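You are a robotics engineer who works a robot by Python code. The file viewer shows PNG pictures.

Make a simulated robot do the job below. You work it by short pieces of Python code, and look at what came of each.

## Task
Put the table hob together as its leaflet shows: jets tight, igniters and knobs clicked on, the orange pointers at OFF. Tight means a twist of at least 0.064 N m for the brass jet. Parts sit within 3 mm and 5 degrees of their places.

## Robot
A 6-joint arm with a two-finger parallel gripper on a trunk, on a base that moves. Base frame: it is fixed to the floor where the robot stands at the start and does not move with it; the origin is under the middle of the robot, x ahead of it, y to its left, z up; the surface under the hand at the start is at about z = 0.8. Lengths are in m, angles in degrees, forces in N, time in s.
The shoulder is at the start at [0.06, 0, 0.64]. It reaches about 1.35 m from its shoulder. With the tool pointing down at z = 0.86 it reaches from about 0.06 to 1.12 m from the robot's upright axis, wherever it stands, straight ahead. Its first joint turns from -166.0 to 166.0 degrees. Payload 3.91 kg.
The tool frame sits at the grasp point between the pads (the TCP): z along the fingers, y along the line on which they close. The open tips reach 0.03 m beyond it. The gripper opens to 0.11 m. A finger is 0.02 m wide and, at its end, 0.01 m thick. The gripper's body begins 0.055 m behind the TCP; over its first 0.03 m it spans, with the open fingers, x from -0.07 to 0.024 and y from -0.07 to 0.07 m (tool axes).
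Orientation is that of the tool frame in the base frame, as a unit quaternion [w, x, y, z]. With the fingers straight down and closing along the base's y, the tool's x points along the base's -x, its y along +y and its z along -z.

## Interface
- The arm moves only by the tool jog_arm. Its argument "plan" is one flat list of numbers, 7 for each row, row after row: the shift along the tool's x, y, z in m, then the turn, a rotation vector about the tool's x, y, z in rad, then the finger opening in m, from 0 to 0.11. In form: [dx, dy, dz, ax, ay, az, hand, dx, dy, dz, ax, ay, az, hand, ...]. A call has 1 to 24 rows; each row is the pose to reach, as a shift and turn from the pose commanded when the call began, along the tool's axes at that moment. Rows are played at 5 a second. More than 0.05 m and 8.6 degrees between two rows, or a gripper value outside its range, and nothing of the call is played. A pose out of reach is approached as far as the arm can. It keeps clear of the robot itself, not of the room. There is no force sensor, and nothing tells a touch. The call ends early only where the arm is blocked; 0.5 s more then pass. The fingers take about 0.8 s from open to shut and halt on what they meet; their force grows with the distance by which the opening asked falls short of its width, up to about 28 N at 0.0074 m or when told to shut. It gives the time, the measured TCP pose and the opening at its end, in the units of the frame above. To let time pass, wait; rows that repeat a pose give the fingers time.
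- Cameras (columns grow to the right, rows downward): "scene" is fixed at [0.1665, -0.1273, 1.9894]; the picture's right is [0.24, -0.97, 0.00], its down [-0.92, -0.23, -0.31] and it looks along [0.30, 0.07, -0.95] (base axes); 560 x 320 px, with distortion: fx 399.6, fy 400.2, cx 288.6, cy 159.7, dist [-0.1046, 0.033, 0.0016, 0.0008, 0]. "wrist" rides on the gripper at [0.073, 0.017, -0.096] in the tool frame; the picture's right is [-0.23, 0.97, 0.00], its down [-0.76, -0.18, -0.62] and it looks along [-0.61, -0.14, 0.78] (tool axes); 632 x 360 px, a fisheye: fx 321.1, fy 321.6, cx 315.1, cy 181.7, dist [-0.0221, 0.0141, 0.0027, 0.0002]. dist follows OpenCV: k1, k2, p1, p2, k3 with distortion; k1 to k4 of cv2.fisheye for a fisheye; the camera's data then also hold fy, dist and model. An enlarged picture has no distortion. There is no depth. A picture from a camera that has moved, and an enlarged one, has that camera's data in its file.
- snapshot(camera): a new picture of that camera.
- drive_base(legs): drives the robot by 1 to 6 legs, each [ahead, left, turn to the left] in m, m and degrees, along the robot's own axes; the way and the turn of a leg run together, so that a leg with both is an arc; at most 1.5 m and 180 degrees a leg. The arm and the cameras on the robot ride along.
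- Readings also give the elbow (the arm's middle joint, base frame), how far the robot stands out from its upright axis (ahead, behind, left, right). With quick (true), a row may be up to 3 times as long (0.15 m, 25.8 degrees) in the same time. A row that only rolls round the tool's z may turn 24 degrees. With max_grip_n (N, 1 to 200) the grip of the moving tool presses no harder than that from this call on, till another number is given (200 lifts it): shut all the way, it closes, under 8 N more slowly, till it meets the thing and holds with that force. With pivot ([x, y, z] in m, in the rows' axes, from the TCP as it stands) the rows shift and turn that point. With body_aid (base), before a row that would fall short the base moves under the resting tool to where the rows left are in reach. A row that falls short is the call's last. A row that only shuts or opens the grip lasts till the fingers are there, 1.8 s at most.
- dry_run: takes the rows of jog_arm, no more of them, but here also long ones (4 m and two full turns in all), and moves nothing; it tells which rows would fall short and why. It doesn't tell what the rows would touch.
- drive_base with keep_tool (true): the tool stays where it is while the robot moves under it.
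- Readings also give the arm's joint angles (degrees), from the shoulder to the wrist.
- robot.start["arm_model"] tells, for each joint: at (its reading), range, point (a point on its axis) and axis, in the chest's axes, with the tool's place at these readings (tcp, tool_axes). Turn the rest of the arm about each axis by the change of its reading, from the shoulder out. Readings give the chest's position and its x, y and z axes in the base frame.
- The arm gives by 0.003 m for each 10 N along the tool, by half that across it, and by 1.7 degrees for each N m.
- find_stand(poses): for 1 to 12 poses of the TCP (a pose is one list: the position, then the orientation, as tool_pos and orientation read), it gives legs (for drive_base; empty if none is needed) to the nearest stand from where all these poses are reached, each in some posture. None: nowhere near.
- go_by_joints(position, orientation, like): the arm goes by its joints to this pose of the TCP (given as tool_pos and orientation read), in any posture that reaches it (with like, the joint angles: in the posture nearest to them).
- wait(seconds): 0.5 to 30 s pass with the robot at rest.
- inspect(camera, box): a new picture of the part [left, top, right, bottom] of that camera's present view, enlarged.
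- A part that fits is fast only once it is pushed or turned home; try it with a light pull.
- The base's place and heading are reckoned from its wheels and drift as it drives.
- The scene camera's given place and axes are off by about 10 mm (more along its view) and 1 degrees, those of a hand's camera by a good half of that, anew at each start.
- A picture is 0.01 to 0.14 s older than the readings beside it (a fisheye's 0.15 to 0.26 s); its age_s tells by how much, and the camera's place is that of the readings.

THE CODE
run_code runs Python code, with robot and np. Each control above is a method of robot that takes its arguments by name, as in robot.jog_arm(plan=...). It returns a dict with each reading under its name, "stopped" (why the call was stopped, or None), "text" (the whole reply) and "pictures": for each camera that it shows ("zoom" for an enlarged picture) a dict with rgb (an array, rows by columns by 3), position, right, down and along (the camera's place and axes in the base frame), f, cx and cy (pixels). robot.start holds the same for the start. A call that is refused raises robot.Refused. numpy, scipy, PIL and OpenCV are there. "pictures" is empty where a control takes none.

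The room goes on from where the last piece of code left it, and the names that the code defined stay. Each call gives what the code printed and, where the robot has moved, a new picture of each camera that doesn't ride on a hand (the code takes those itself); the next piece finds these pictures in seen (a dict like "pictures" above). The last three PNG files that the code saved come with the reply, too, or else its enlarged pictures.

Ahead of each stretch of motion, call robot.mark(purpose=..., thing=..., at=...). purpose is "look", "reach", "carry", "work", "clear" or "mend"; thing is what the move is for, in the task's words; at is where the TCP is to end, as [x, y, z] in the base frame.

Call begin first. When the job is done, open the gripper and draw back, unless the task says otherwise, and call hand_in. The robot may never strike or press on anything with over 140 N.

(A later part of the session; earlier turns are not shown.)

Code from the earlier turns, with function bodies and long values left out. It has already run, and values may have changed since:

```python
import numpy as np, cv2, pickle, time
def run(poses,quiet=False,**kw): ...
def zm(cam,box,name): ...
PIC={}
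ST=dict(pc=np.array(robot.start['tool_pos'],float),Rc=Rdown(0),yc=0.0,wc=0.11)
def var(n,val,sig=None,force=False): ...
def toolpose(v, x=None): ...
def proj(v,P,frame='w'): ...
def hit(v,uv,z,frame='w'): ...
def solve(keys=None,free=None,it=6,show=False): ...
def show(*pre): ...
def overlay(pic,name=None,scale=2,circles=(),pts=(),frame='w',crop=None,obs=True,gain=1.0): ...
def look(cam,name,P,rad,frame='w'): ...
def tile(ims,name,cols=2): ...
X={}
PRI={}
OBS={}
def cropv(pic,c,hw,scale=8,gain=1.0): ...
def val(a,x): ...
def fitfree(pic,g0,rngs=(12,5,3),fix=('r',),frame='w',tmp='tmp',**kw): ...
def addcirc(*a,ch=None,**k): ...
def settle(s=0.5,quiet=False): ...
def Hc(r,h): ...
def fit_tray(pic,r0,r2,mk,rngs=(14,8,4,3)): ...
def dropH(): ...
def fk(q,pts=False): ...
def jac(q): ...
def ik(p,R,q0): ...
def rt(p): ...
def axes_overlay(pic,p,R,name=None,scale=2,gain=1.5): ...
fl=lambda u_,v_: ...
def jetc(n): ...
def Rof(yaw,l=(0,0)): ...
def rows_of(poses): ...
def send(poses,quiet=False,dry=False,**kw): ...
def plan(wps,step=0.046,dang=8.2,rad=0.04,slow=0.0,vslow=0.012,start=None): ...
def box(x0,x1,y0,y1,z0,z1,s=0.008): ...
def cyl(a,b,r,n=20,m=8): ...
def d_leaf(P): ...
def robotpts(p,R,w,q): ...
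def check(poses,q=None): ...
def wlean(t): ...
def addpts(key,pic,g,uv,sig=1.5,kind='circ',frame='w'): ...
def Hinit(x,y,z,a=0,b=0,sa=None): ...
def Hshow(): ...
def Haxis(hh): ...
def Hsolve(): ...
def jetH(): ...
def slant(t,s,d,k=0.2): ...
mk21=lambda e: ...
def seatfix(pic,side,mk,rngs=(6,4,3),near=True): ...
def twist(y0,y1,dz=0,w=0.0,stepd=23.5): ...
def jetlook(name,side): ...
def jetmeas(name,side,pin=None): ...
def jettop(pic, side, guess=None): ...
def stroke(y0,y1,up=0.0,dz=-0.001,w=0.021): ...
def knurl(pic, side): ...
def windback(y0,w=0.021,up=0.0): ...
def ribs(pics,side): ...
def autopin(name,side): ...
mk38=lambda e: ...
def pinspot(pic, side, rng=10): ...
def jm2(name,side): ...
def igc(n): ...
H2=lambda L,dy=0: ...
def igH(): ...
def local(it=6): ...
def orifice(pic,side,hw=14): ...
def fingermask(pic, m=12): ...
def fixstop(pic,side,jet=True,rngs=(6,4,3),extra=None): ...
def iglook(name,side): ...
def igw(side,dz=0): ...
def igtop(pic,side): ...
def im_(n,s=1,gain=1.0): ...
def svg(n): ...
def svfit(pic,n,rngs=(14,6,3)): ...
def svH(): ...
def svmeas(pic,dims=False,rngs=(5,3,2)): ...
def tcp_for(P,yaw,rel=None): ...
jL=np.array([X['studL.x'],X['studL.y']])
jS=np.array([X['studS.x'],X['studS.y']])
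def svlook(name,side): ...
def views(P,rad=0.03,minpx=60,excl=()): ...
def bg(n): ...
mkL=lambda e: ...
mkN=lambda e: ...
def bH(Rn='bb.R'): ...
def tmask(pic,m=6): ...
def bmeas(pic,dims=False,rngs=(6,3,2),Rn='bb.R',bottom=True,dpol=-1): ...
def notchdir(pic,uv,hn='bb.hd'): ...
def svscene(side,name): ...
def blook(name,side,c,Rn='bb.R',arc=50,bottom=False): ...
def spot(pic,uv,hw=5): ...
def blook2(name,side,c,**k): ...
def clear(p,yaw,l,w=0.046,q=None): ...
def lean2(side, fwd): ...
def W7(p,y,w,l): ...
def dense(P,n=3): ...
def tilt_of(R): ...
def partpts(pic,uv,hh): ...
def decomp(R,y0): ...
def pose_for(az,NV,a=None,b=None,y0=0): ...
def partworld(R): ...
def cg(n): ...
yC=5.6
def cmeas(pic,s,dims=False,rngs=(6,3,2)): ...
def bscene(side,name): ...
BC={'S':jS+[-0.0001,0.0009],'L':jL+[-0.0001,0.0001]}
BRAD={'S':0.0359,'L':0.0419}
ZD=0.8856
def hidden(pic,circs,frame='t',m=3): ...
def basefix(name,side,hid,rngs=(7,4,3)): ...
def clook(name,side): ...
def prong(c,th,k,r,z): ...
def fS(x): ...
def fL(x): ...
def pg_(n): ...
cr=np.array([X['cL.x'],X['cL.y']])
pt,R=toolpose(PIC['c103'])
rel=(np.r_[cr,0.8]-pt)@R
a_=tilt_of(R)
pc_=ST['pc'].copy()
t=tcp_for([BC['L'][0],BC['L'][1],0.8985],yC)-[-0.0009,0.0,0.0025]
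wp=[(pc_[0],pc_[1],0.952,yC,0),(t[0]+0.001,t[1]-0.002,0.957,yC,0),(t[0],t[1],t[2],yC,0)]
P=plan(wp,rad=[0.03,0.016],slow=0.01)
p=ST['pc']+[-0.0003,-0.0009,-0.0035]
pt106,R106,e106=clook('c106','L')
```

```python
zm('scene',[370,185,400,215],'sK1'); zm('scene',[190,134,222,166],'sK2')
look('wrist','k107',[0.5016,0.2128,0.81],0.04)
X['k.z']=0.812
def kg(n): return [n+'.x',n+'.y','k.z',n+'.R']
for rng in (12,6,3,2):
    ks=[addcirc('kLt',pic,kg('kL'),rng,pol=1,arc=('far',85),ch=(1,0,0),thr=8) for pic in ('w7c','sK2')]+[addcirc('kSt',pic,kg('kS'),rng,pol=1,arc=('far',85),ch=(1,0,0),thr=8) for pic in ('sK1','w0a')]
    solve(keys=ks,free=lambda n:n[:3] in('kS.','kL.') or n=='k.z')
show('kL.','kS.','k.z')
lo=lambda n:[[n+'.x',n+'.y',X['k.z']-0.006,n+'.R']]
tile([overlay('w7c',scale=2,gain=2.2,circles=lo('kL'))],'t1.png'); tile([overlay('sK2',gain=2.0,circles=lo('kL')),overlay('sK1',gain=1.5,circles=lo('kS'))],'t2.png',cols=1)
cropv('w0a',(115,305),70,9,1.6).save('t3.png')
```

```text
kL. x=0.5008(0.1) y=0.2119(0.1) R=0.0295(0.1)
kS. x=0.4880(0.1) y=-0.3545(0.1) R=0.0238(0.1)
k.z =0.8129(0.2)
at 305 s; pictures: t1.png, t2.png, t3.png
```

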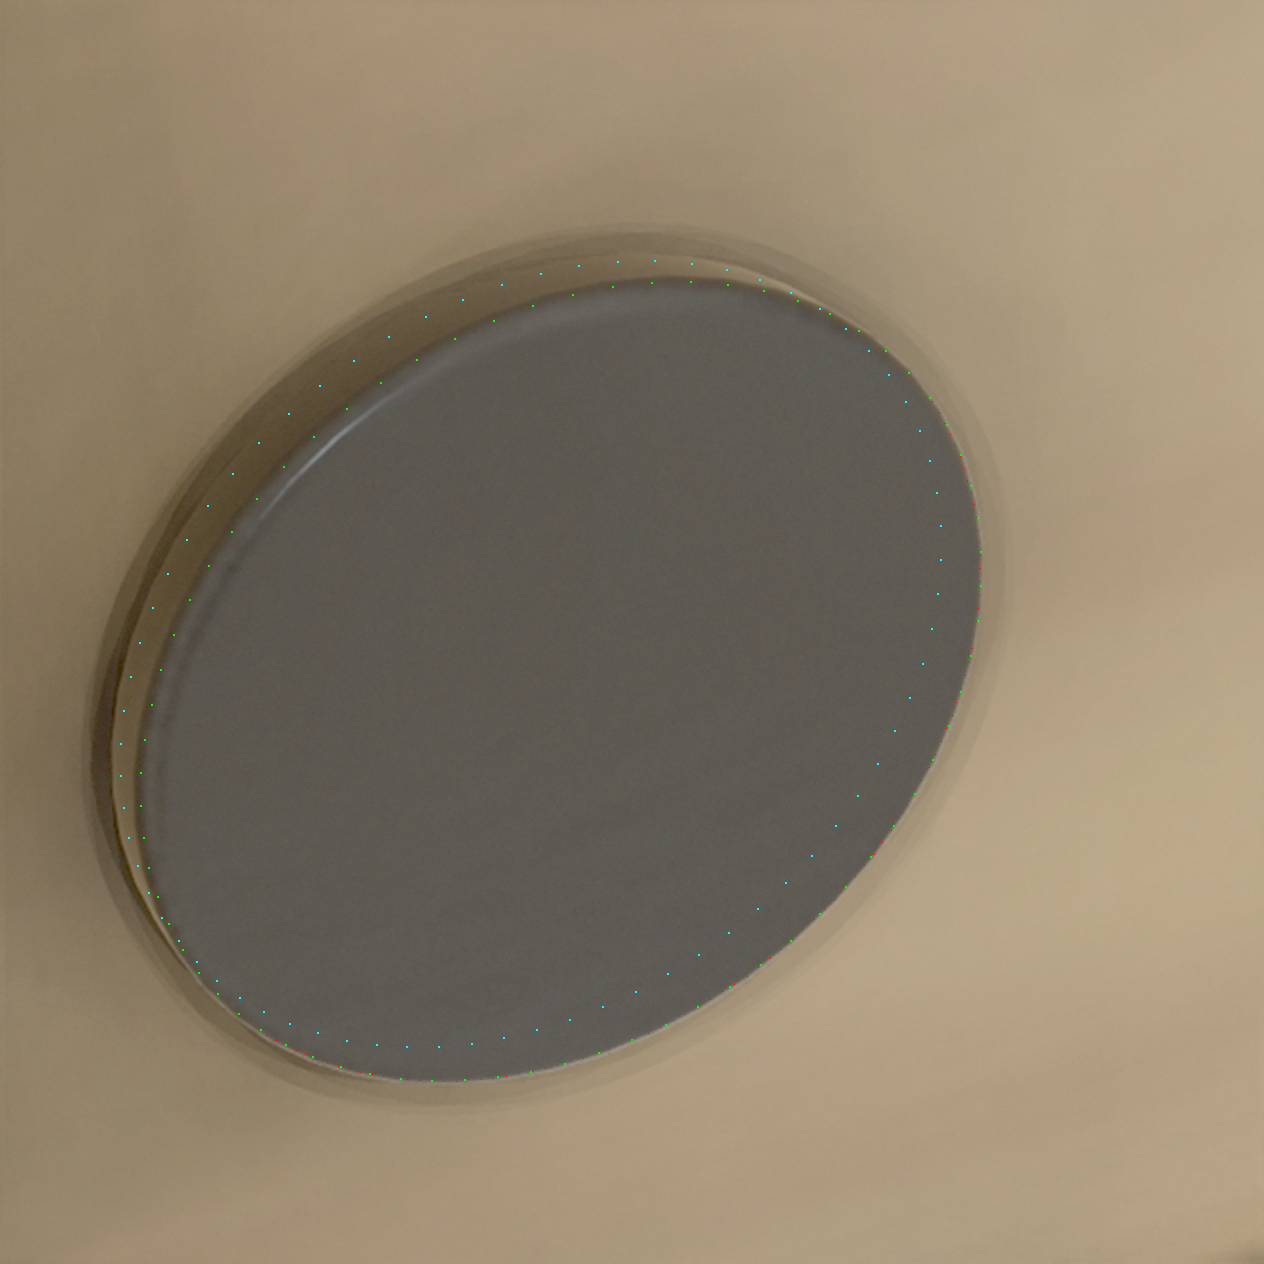

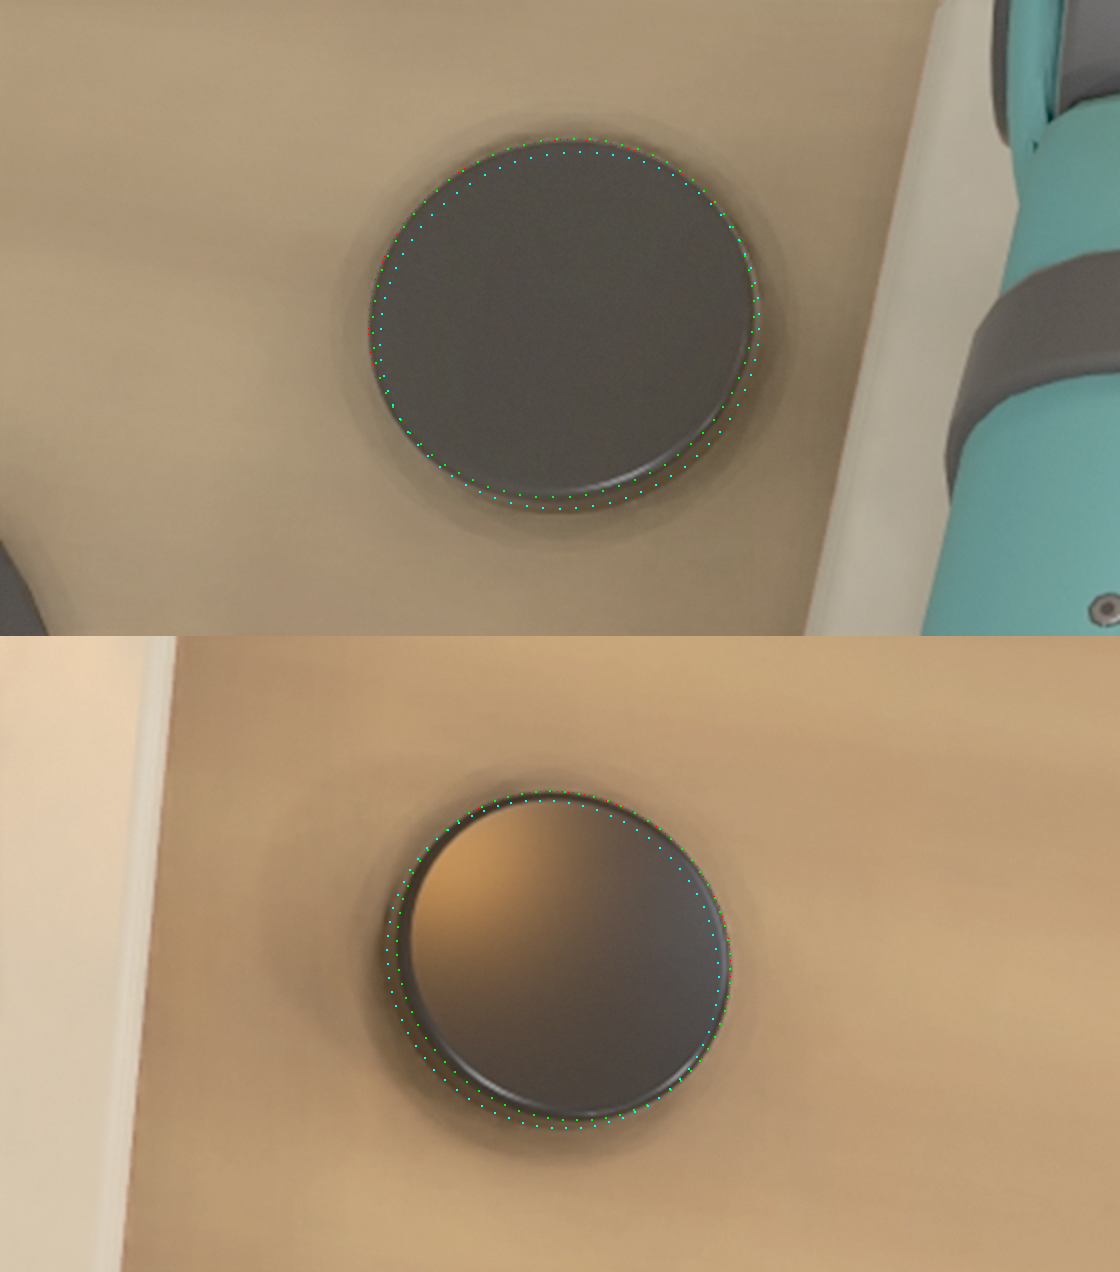

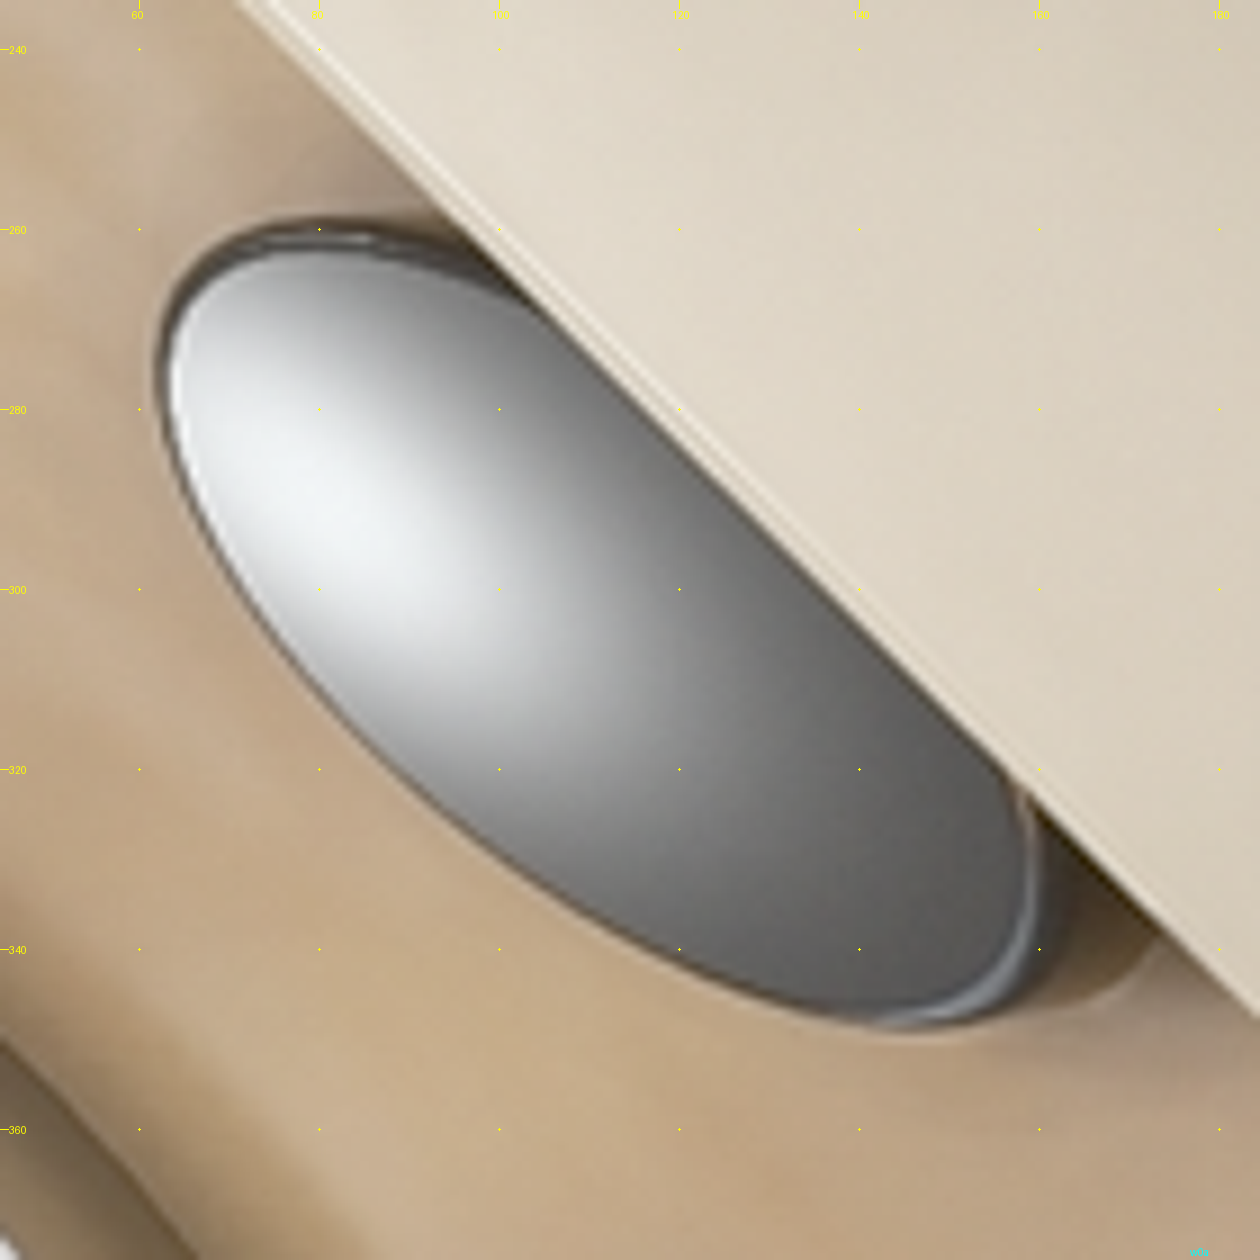

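```python
p=ST['pc'].copy(); kp=np.array([X['kL.x'],X['kL.y']]); yK=-42
robot.mark(purpose='clear',thing='large brass crown',at=[float(p[0]),float(p[1]),0.95])
send([(p,yC,0.07)])
robot.mark(purpose='reach',thing='large black cap',at=[float(kp[0]),float(kp[1]),0.837])
wp=[(p[0],p[1],0.958,yC,0.072),(kp[0]-0.001,kp[1]-0.002,0.945,yK+6,0.074),(kp[0]+0.0005,kp[1]-0.0005,0.872,yK,0.074),(kp[0]+0.0005,kp[1]-0.0008,0.833,yK,0.074)]
P=plan(wp,rad=[0.02,0.035,0.01],slow=0.02); print([(q[0].round(3).tolist(),round(q[1])) for q in P]); check(P); run(P); settle()
look('wrist','k108',[kp[0],kp[1],0.81],0.042)
overlay('k108','t1.png',scale=2,gain=1.8,circles=[kg('kL'),['kL.x','kL.y',0.806,0.030]])
```

```text
t 305.6 p [0.4726 0.0415 0.9195] yaw 5.5 w 0.0699 err mm [-0.1 -0.   3.3] deg [ 0.11  0.01 -0.1 ] j [-5.8, -16.9, 0.0, 121.7, 0.1, 75.1, 0.2] 
[([0.473, 0.042, 0.934], 6), ([0.476, 0.061, 0.956], 1), ([0.481, 0.092, 0.954], -7), ([0.486, 0.123, 0.952], -14), ([0.491, 0.153, 0.949], -22), ([0.496, 0.184, 0.946], -30), ([0.5, 0.208, 0.924], -37), ([0.501, 0.211, 0.882], -41), ([0.501, 0.211, 0.855], -42), ([0.501, 0.211, 0.844], -42), ([0.501, 0.211, 0.833], -42)]
11 rows {'wall': (0.1919, 'cam', 8), 'back': (0.2665, 'copper', 6), 'leaf': (0.0311, 'copper', 10)} j7 0..68 end [-25.6  -6.7 122.5  -0.   64.2  67.6]
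t 308.7 p [0.5005 0.2139 0.8355] yaw -41.9 w 0.0743 err mm [-0.8  2.8  2.5] deg [0.23 0.28 0.06] j [-25.8, -7.1, 0.0, 122.3, 0.2, 64.8, 67.8] 
t 309.2 p [0.4993 0.2126 0.8378] yaw -41.9 w 0.0743 err mm [-2.   1.5  4.8] deg [0.12 0.32 0.06] j [-25.7, -7.2, 0.0, 122.3, 0.2, 64.9, 67.6]
at 309 s; pictures: scene, t1.png
```

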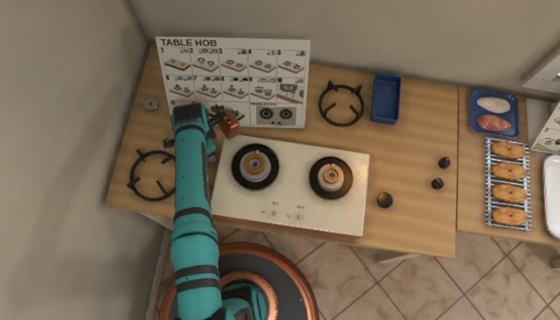

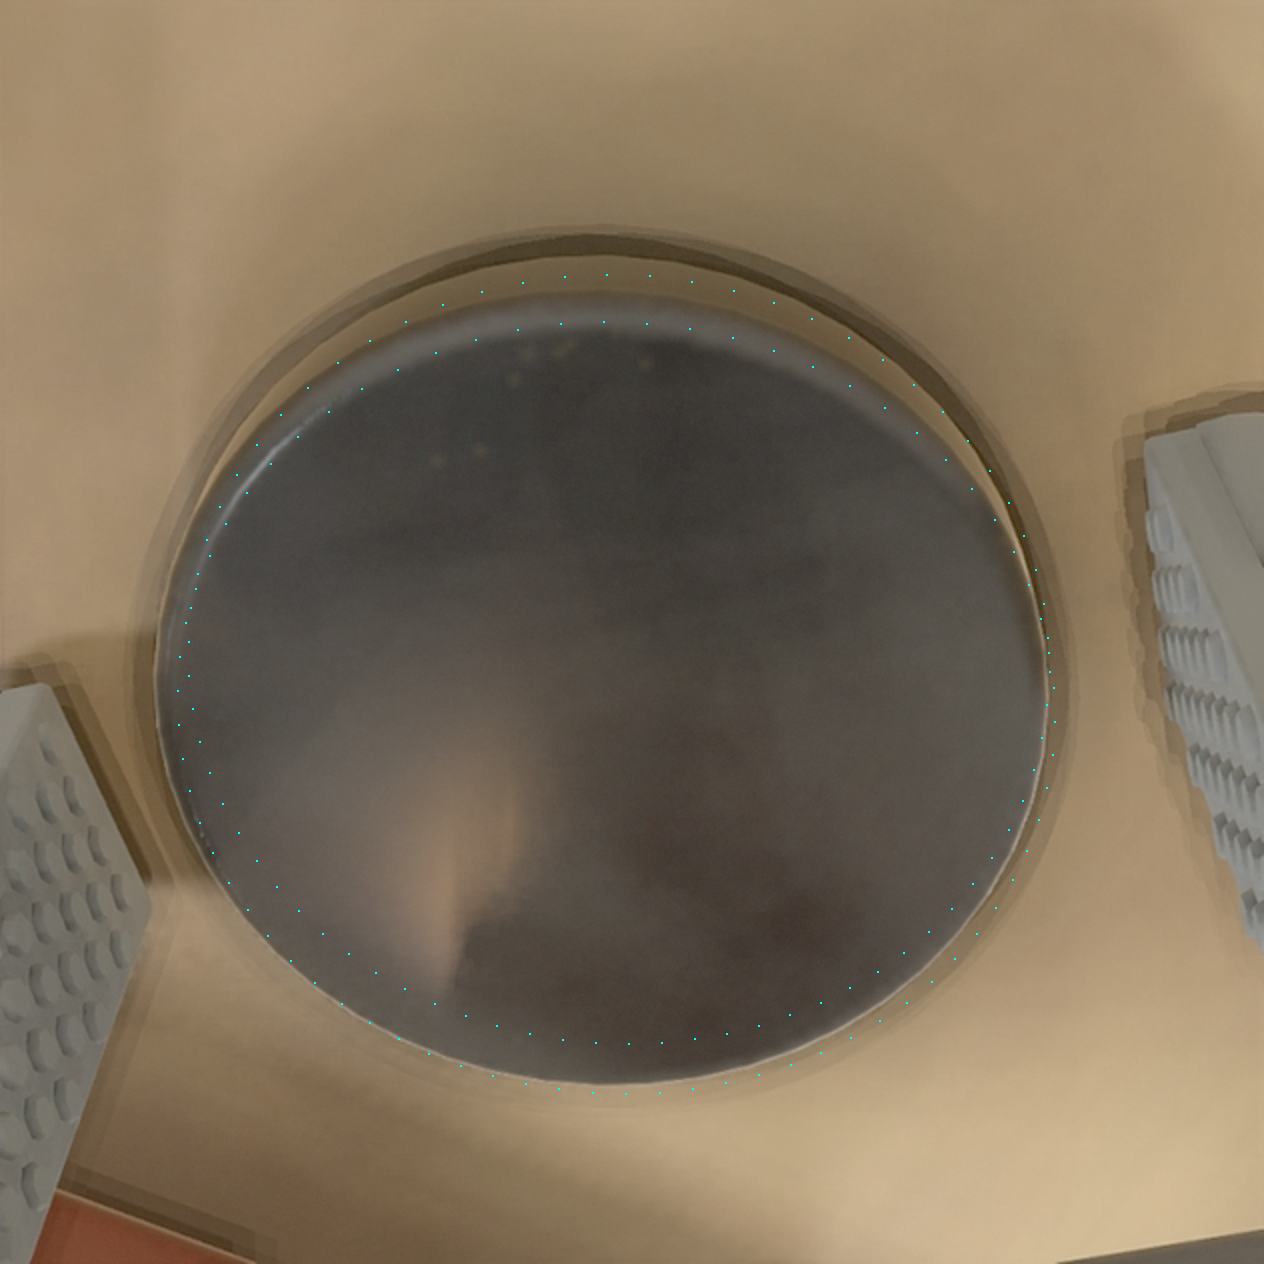

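```python
for n,v_,s_ in (('kk.ht',-0.0128,0.001),('kk.hb',-0.006,0.001),('kk.Rl',0.030,0.0002),('kk.Rlt',0.0297,0.0003),('kk.Rs',0.024,0.0002),('kk.Rst',0.0237,0.0003)): var(n,v_,s_,force=True)
def kmeas(pic,s,dims=False,rngs=(6,3,2),bpol=-1):
    mk=tmask(pic)
    for rng in rngs:
        addcirc('H1',pic,Hc('kk.R%st'%s,'kk.ht'),rng,pol=1,arc=('far',100),frame='t',mask=mk,n=140,neff=12)
        addcirc('H2',pic,Hc('kk.R'+s,'kk.hb'),rng,pol=bpol,arc=('near',60),frame='t',mask=mk)
        solve(keys=[k for k in OBS if k.startswith('H')],free=lambda n:n.startswith('H.') or (dims and n.startswith('kk.')),it=8)
    Hshow()
pt,R=toolpose(PIC['k108']); rel=(np.r_[kp,0.8]-pt)@R; print(pt,rel)
dropH(); a_=tilt_of(R); Hinit(rel[0]+0.001,rel[1]-0.0007,rel[2],a_[0],a_[1],sa=0.15); PRI['H.z']=(rel[2],0.0007)
kmeas('k108','l',dims=True,rngs=(8,5,3,2)); show('kk.')
overlay('k108','t1.png',scale=2,gain=1.8)
```

```text
[0.4995276  0.21263545 0.83685198] [-0.00150187  0.00031783  0.03684953]
H [-0.23 -0.46 36.93] +- [0.32 0.11 0.59] tilt [-0.  -0.1] +- [0.1 0.1]
kk. ht=-0.0128(0.6) hb=-0.0058(0.7) Rl=0.0300(0.1) Rlt=0.0296(0.1) Rs=0.0240(0.0) Rst=0.0237(0.0)
at 309 s; pictures: t1.png
```

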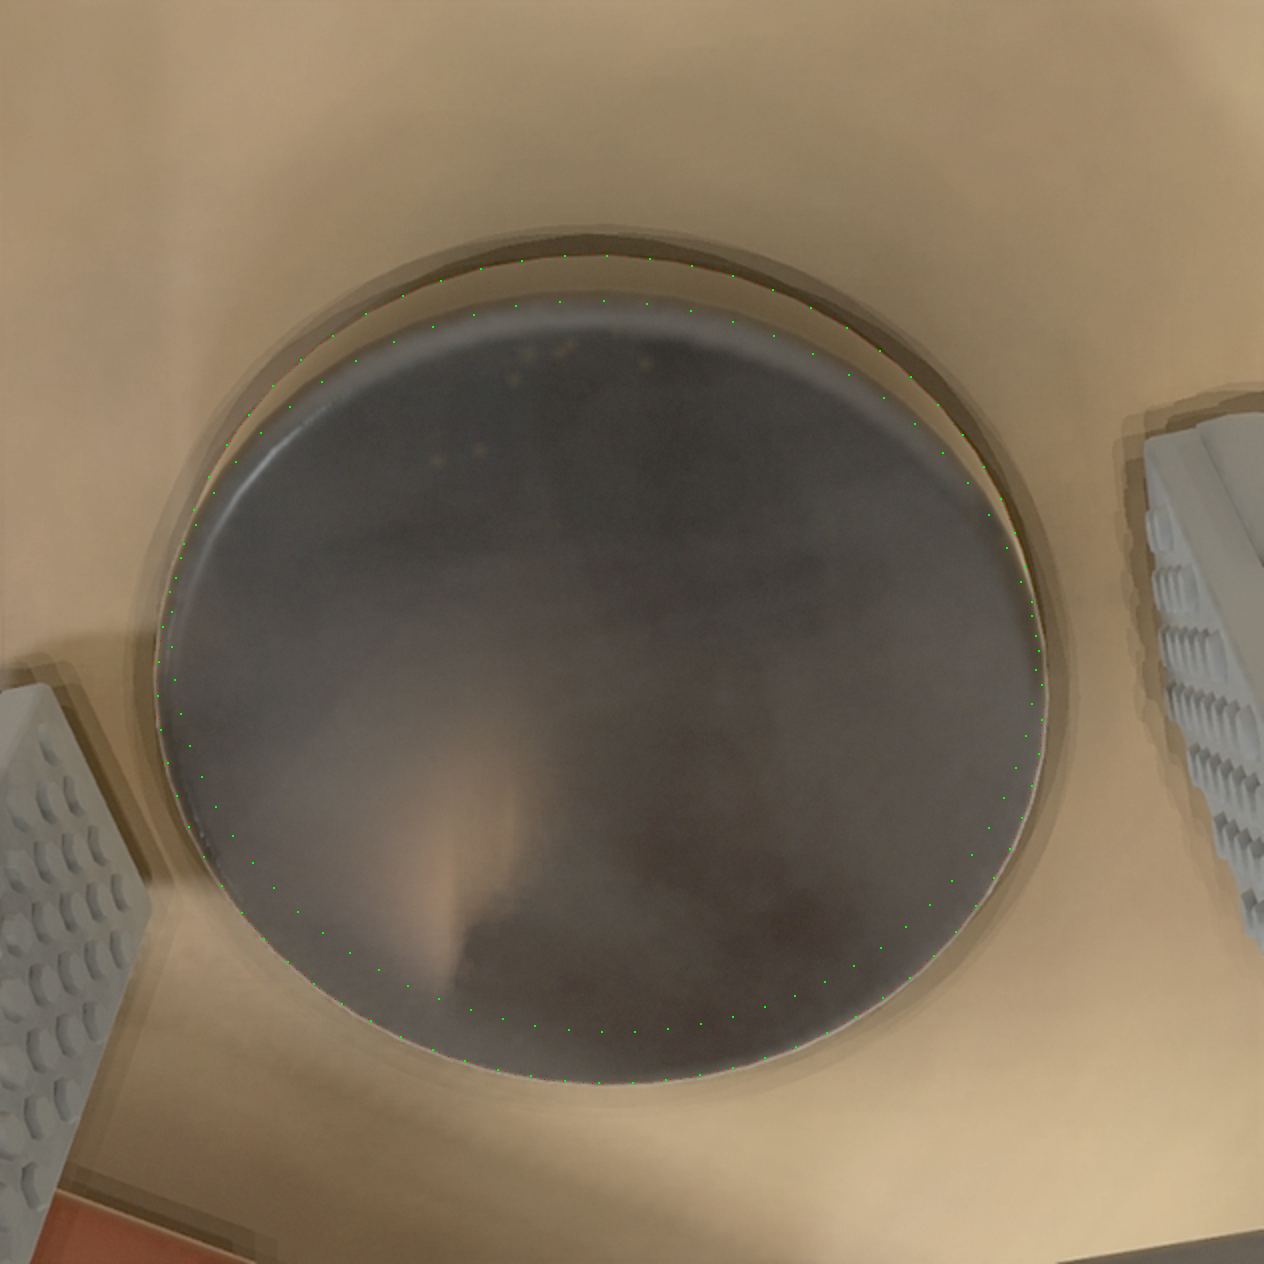

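```python
pk=ST['pc'].copy()
send([(pk,yK,0)]); settle()
look('wrist','k109',[0,0,0.028],0.042,frame='t')
for k in [k for k in OBS if k.startswith('H')]: OBS.pop(k)
PRI.pop('H.z',None); X['H.y']=0; kmeas('k109','l',rngs=(6,3,2)); overlay('k109','t1.png',scale=1,gain=1.8)
def cscene(side,name):
    j=jL if side=='L' else jS; Rc=0.0284 if side=='L' else 0.0224
    look('scene',name,[j[0],j[1],0.89],0.05)
    for n,v_ in (('q.x',j[0]),('q.y',j[1]),('q.sx',j[0]),('q.sy',j[1])): var(n,v_,force=True)
    for rng in (5,3,2):
        ks=[addcirc('tmpa',name,['q.x','q.y',ZD,BRAD[side]],rng,pol=-1,n=140,arc=('far',110)),addcirc('tmpc',name,['q.x','q.y',ZD,BRAD[side]],rng,pol=-1,arc=('near',60)),
            addcirc('tmpb',name,['q.sx','q.sy',ZD+0.0152,Rc+0.0001],rng,pol=-1,arc=('far',80),ch=(1,0,-1)),addcirc('tmpd',name,['q.sx','q.sy',ZD+0.0152,0.0179],rng,pol=1,arc=('near',80),ch=(1,0,-1))]
        solve(keys=ks,free=lambda n:n.startswith('q.'))
    o=hit(PIC[name],spot(name,proj(PIC[name],[j[0],j[1],X['jetz']])[0],6),X['jetz'])[0][:2]
    db=np.array([X['q.x'],X['q.y']])-o; dc=np.array([X['q.sx'],X['q.sy']])-o; print(side,'base - orifice',(db*1e3).round(2),'crown - orifice',(dc*1e3).round(2)); return db,dc
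dbS,dcS=cscene('S','sCS'); a=overlay('sCS'); dbL,dcL=cscene('L','sCL'); b=overlay('sCL'); tile([a,b],'t2.png',cols=1)
```

```text
t 310.4 p [0.4992 0.2124 0.8376] yaw -42.1 w 0.0595 err mm [-2.1  1.3  4.6] deg [ 0.08  0.21 -0.09] j [-25.7, -7.1, 0.0, 122.3, 0.2, 65.0, 67.6] 
t 310.9 p [0.4992 0.2124 0.8376] yaw -42.1 w 0.0594 err mm [-2.1  1.3  4.6] deg [ 0.08  0.21 -0.09] j [-25.7, -7.1, 0.0, 122.3, 0.2, 65.0, 67.6] 
H [-0.26  0.05 37.33] +- [0.07 0.04 0.12] tilt [-0.  -0.1] +- [0.1 0.1]
S base - orifice [-0.07  1.02] crown - orifice [0.31 0.75]
L base - orifice [-0.09  0.22] crown - orifice [0.74 0.14]
at 311 s; pictures: scene, t1.png, t2.png
```

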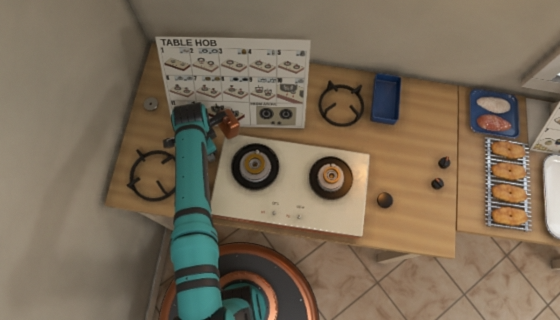

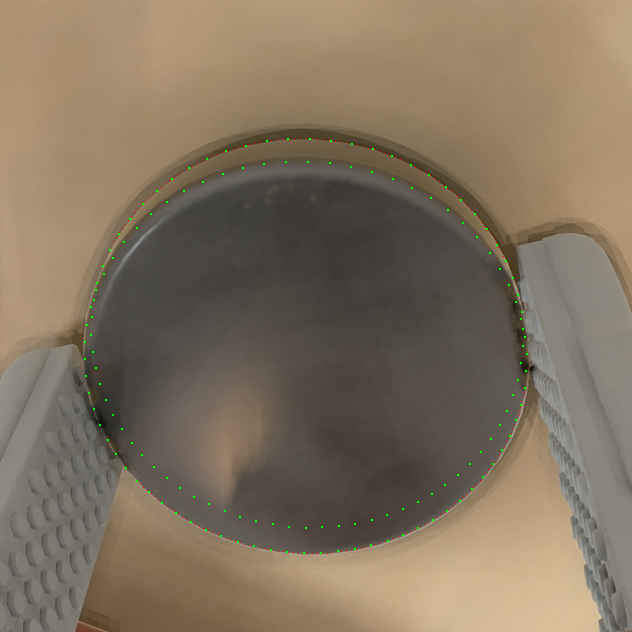

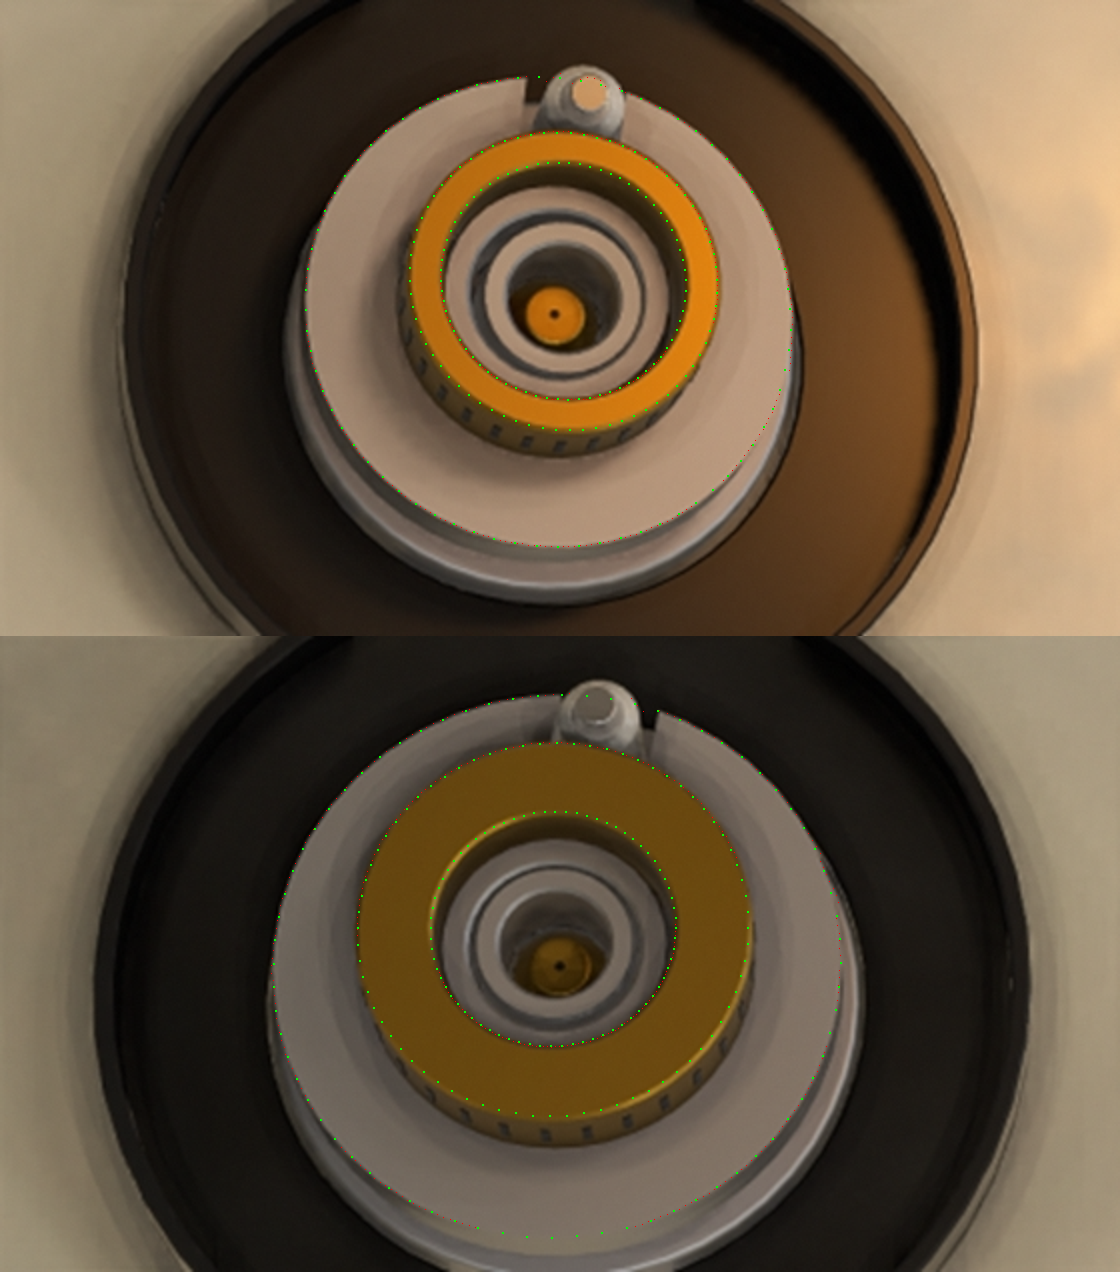

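```python
CC={'S':BC['S']+(dcS-dbS),'L':BC['L']+(dcL-dbL)}; ZC=ZD+0.0152; ZK=ZC+X['kk.hb']
REL=Haxis(0)
t=tcp_for([CC['L'][0]-0.0003,CC['L'][1],ZC+0.0035],yK)-[-0.0006,0.0003,0.0035]
robot.mark(purpose='carry',thing='large black cap',at=[float(t[0]),float(t[1]),0.932])
wp=[(pk[0],pk[1],0.955,yK,0),(t[0]+0.0005,t[1]+0.003,0.962,yK,0),(t[0],t[1],t[2],yK,0)]
P=plan(wp,rad=[0.025,0.016],slow=0.01); print([(q[0].round(3).tolist()) for q in P]); run(P); settle()
def klook(name,side):
    s=side.lower(); c=BC[side]; look('wrist',name,[c[0],c[1],0.897],BRAD[side]+0.011)
    for k in [k for k in OBS if k.startswith('H')]: OBS.pop(k)
    for n in 'ab': PRI['H.'+n]=(X['H.'+n],np.radians(0.3))
    kmeas(name,s,rngs=(4,2),bpol=0); Rk=X['kk.R'+s]
    pt,R=basefix(name,side,hidden(name,[Hc(Rk+0.001,-0.005),Hc(Rk+0.001,-0.014)]))
    e=pt+R@Haxis(0)-np.r_[CC[side],ZK]; print(name,'tcp',pt.round(4),'true-cmd',((pt-ST['pc'])*1e3).round(1),'part - place',(e*1e3).round(2))
    overlay(name,name+'.png',scale=2,gain=1.3,circles=[[CC[side][0],CC[side][1],ZD+0.0005,Rk-0.001]]); return pt,R,e
pt110,R110,e110=klook('k110','L')
```

```text
[[0.501, 0.211, 0.851], [0.501, 0.211, 0.889], [0.501, 0.211, 0.931], [0.497, 0.184, 0.956], [0.49, 0.143, 0.958], [0.484, 0.101, 0.96], [0.477, 0.06, 0.961], [0.474, 0.044, 0.949], [0.474, 0.042, 0.938]]
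t 313.5 p [0.4738 0.0441 0.9404] yaw -42.1 w 0.0594 err mm [-0.4  1.8  2.3] deg [ 0.08  0.21 -0.09] j [-5.9, -17.0, 0.0, 119.5, 0.1, 77.7, 47.9] 
t 314.0 p [0.4739 0.0442 0.9403] yaw -42.1 w 0.0594 err mm [-0.3  1.9  2.2] deg [ 0.08  0.21 -0.09] j [-5.9, -17.0, 0.0, 119.5, 0.1, 77.7, 47.9] 
H [-0.34  0.06 37.66] +- [0.11 0.05 0.19] tilt [-0.1 -0. ] +- [0.2 0.2]
k110 tcp [0.4744 0.043  0.9404] true-cmd [0.2 0.7 2.3] part - place [0.39 0.3  7.8 ]
at 314 s; pictures: scene, k110.png
```

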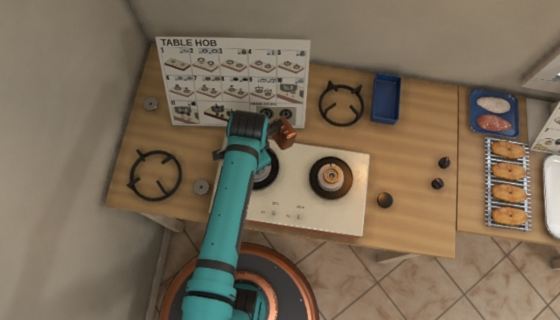

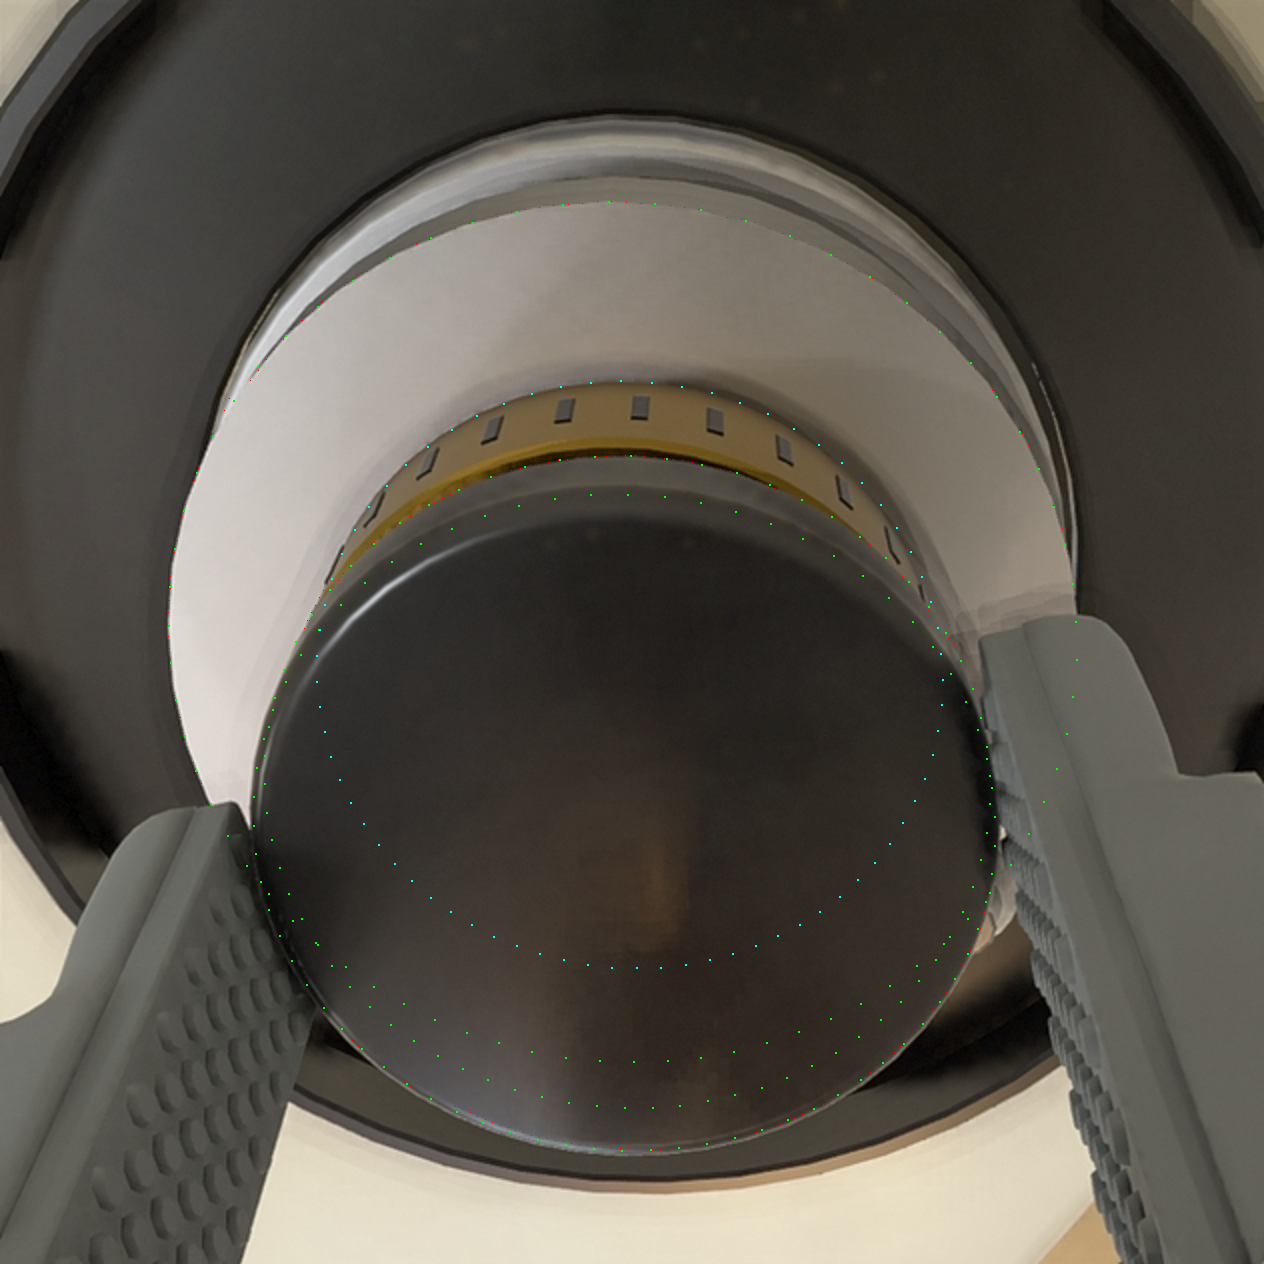

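```python
p=ST['pc']+[-0.0008,-0.0003,0]; Z=lambda z:np.r_[p[:2],z]; z0=p[2]
send([(Z(z0-0.0015),yK,0),(Z(z0-0.005),yK,0),(Z(z0-0.0092),yK,0)]); settle()
pt111,R111,e111=klook('k111','L')
```

```text
t 314.9 p [0.4735 0.0424 0.9323] yaw -42.1 w 0.0594 err mm [0.1 0.4 3.4] deg [ 0.08  0.21 -0.09] j [-6.0, -16.9, 0.0, 120.3, 0.1, 76.8, 47.9] 
t 315.4 p [0.4735 0.0423 0.9323] yaw -42.1 w 0.0594 err mm [0.1 0.3 3.4] deg [ 0.19  0.17 -0.09] j [-5.9, -16.9, 0.0, 120.3, 0.1, 76.8, 47.9] 
H [-0.3   0.1  37.66] +- [0.12 0.05 0.2 ] tilt [-0.2  0.1] +- [0.2 0.2]
k111 tcp [0.4743 0.043  0.9327] true-cmd [0.9 1.  3.7] part - place [0.26 0.49 0.04]
at 315 s; pictures: scene, k111.png
```

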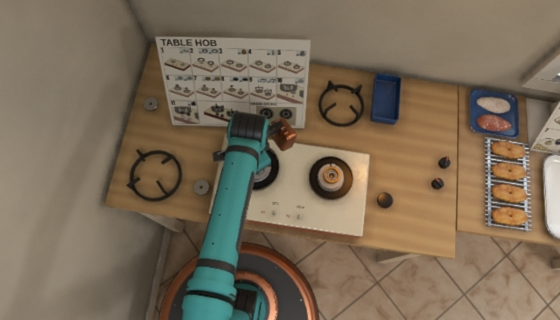

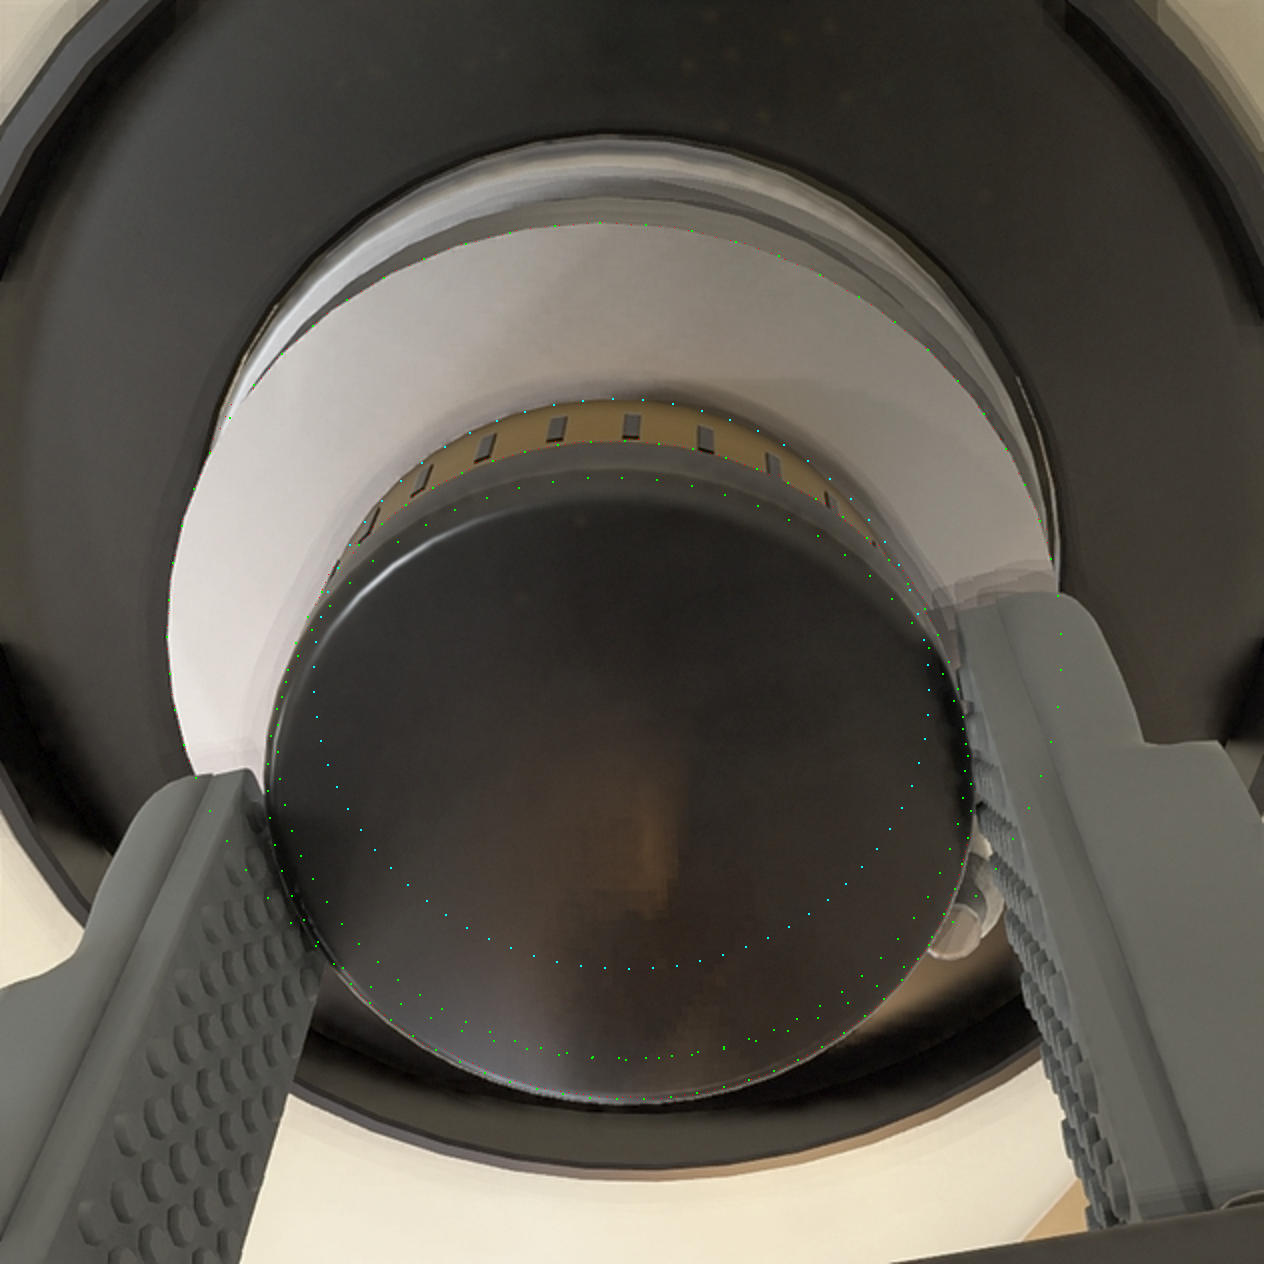

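```python
p=ST['pc'].copy(); kp=np.array([X['kS.x'],X['kS.y']]); yK2=-105
zm('scene',[370,185,400,215],'sK3'); print(np.abs(PIC['sK3']['rgb'].astype(float)-PIC['sK1']['rgb']).mean()); overlay('sK3','t2.png',scale=1,circles=[kg('kS')])
g_,k_=fitfree('sK3',kg('kS'),rngs=(5,3),fix=('r','z'),pol=1,arc=('far',85),ch=(1,0,0),thr=8); print(g_-[val(a,X) for a in kg('kS')])
assert np.linalg.norm(g_[:2]-kp)<0.001
robot.mark(purpose='clear',thing='large black cap',at=[float(p[0]),float(p[1]),0.96])
send([(p,yK,0.072)])
robot.mark(purpose='reach',thing='small black cap',at=[float(kp[0]),float(kp[1]),0.837])
wp=[(p[0],p[1],0.968,yK,0.072),(kp[0],kp[1]+0.006,0.955,yK2+4,0.064),(kp[0]+0.0005,kp[1]-0.0005,0.872,yK2,0.062),(kp[0]+0.0005,kp[1]-0.0008,0.8335,yK2,0.062)]
P=plan(wp,rad=[0.018,0.05,0.01],slow=0.02); print([(q[0].round(3).tolist(),round(q[1])) for q in P]); check(P); run(P); settle()
look('wrist','k112',[kp[0],kp[1],0.81],0.036)
pt,R=toolpose(PIC['k112']); rel=(np.r_[kp,0.8]-pt)@R; print(pt,rel)
dropH(); a_=tilt_of(R); Hinit(rel[0],rel[1],rel[2],a_[0],a_[1],sa=0.15); PRI['H.z']=(rel[2],0.001)
kmeas('k112','s',rngs=(14,8,3,2)); overlay('k112','t1.png',scale=1,gain=1.5)
```

```text
0.8723176849356095
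[ 2.70398227e-05 -1.04904715e-05  0.00000000e+00  0.00000000e+00]
t 316.0 p [0.4738 0.0427 0.9315] yaw -42.1 w 0.0721 err mm [0.4 0.7 2.6] deg [ 0.08  0.21 -0.09] j [-5.9, -16.9, 0.0, 120.4, 0.1, 76.8, 47.8] 
[([0.473, 0.042, 0.949], -42), ([0.475, 0.011, 0.967], -47), ([0.476, -0.034, 0.965], -54), ([0.478, -0.08, 0.964], -60), ([0.48, -0.125, 0.962], -67), ([0.481, -0.171, 0.961], -74), ([0.483, -0.216, 0.959], -81), ([0.485, -0.262, 0.958], -88), ([0.486, -0.307, 0.956], -95), ([0.488, -0.345, 0.935], -101), ([0.488, -0.354, 0.89], -104), ([0.488, -0.355, 0.858], -105), ([0.488, -0.355, 0.845], -105), ([0.488, -0.355, 0.834], -105)]
14 rows {'wall': (0.3571, 'cam', 0), 'back': (0.316, 'copper', 0), 'leaf': (0.1457, 'copper', 0)} j7 48..65 end [ 39.6  -0.3 116.   -0.   64.3  65.4]
t 319.9 p [ 0.4881 -0.3563  0.8353] yaw -105.0 w 0.0629 err mm [-0.4 -1.   1.8] deg [-0.09 -0.07  0.05] j [39.9, -0.7, 0.0, 115.8, 0.1, 64.7, 65.1] 
t 320.4 p [ 0.4883 -0.3572  0.8365] yaw -105.0 w 0.0629 err mm [-0.2 -1.9  3. ] deg [-0.09 -0.07  0.05] j [39.8, -0.8, 0.0, 115.8, 0.1, 64.7, 65.1] 
[ 0.48744689 -0.35625405  0.83577596] [ 1.87046141e-03 -3.95540448e-06  3.57741656e-02]
H [ 1.34 -0.7  37.09] +- [0.06 0.04 0.11] tilt [0.1 0.1] +- [0.1 0.1]
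at 320 s; pictures: scene, t2.png, t1.png
```

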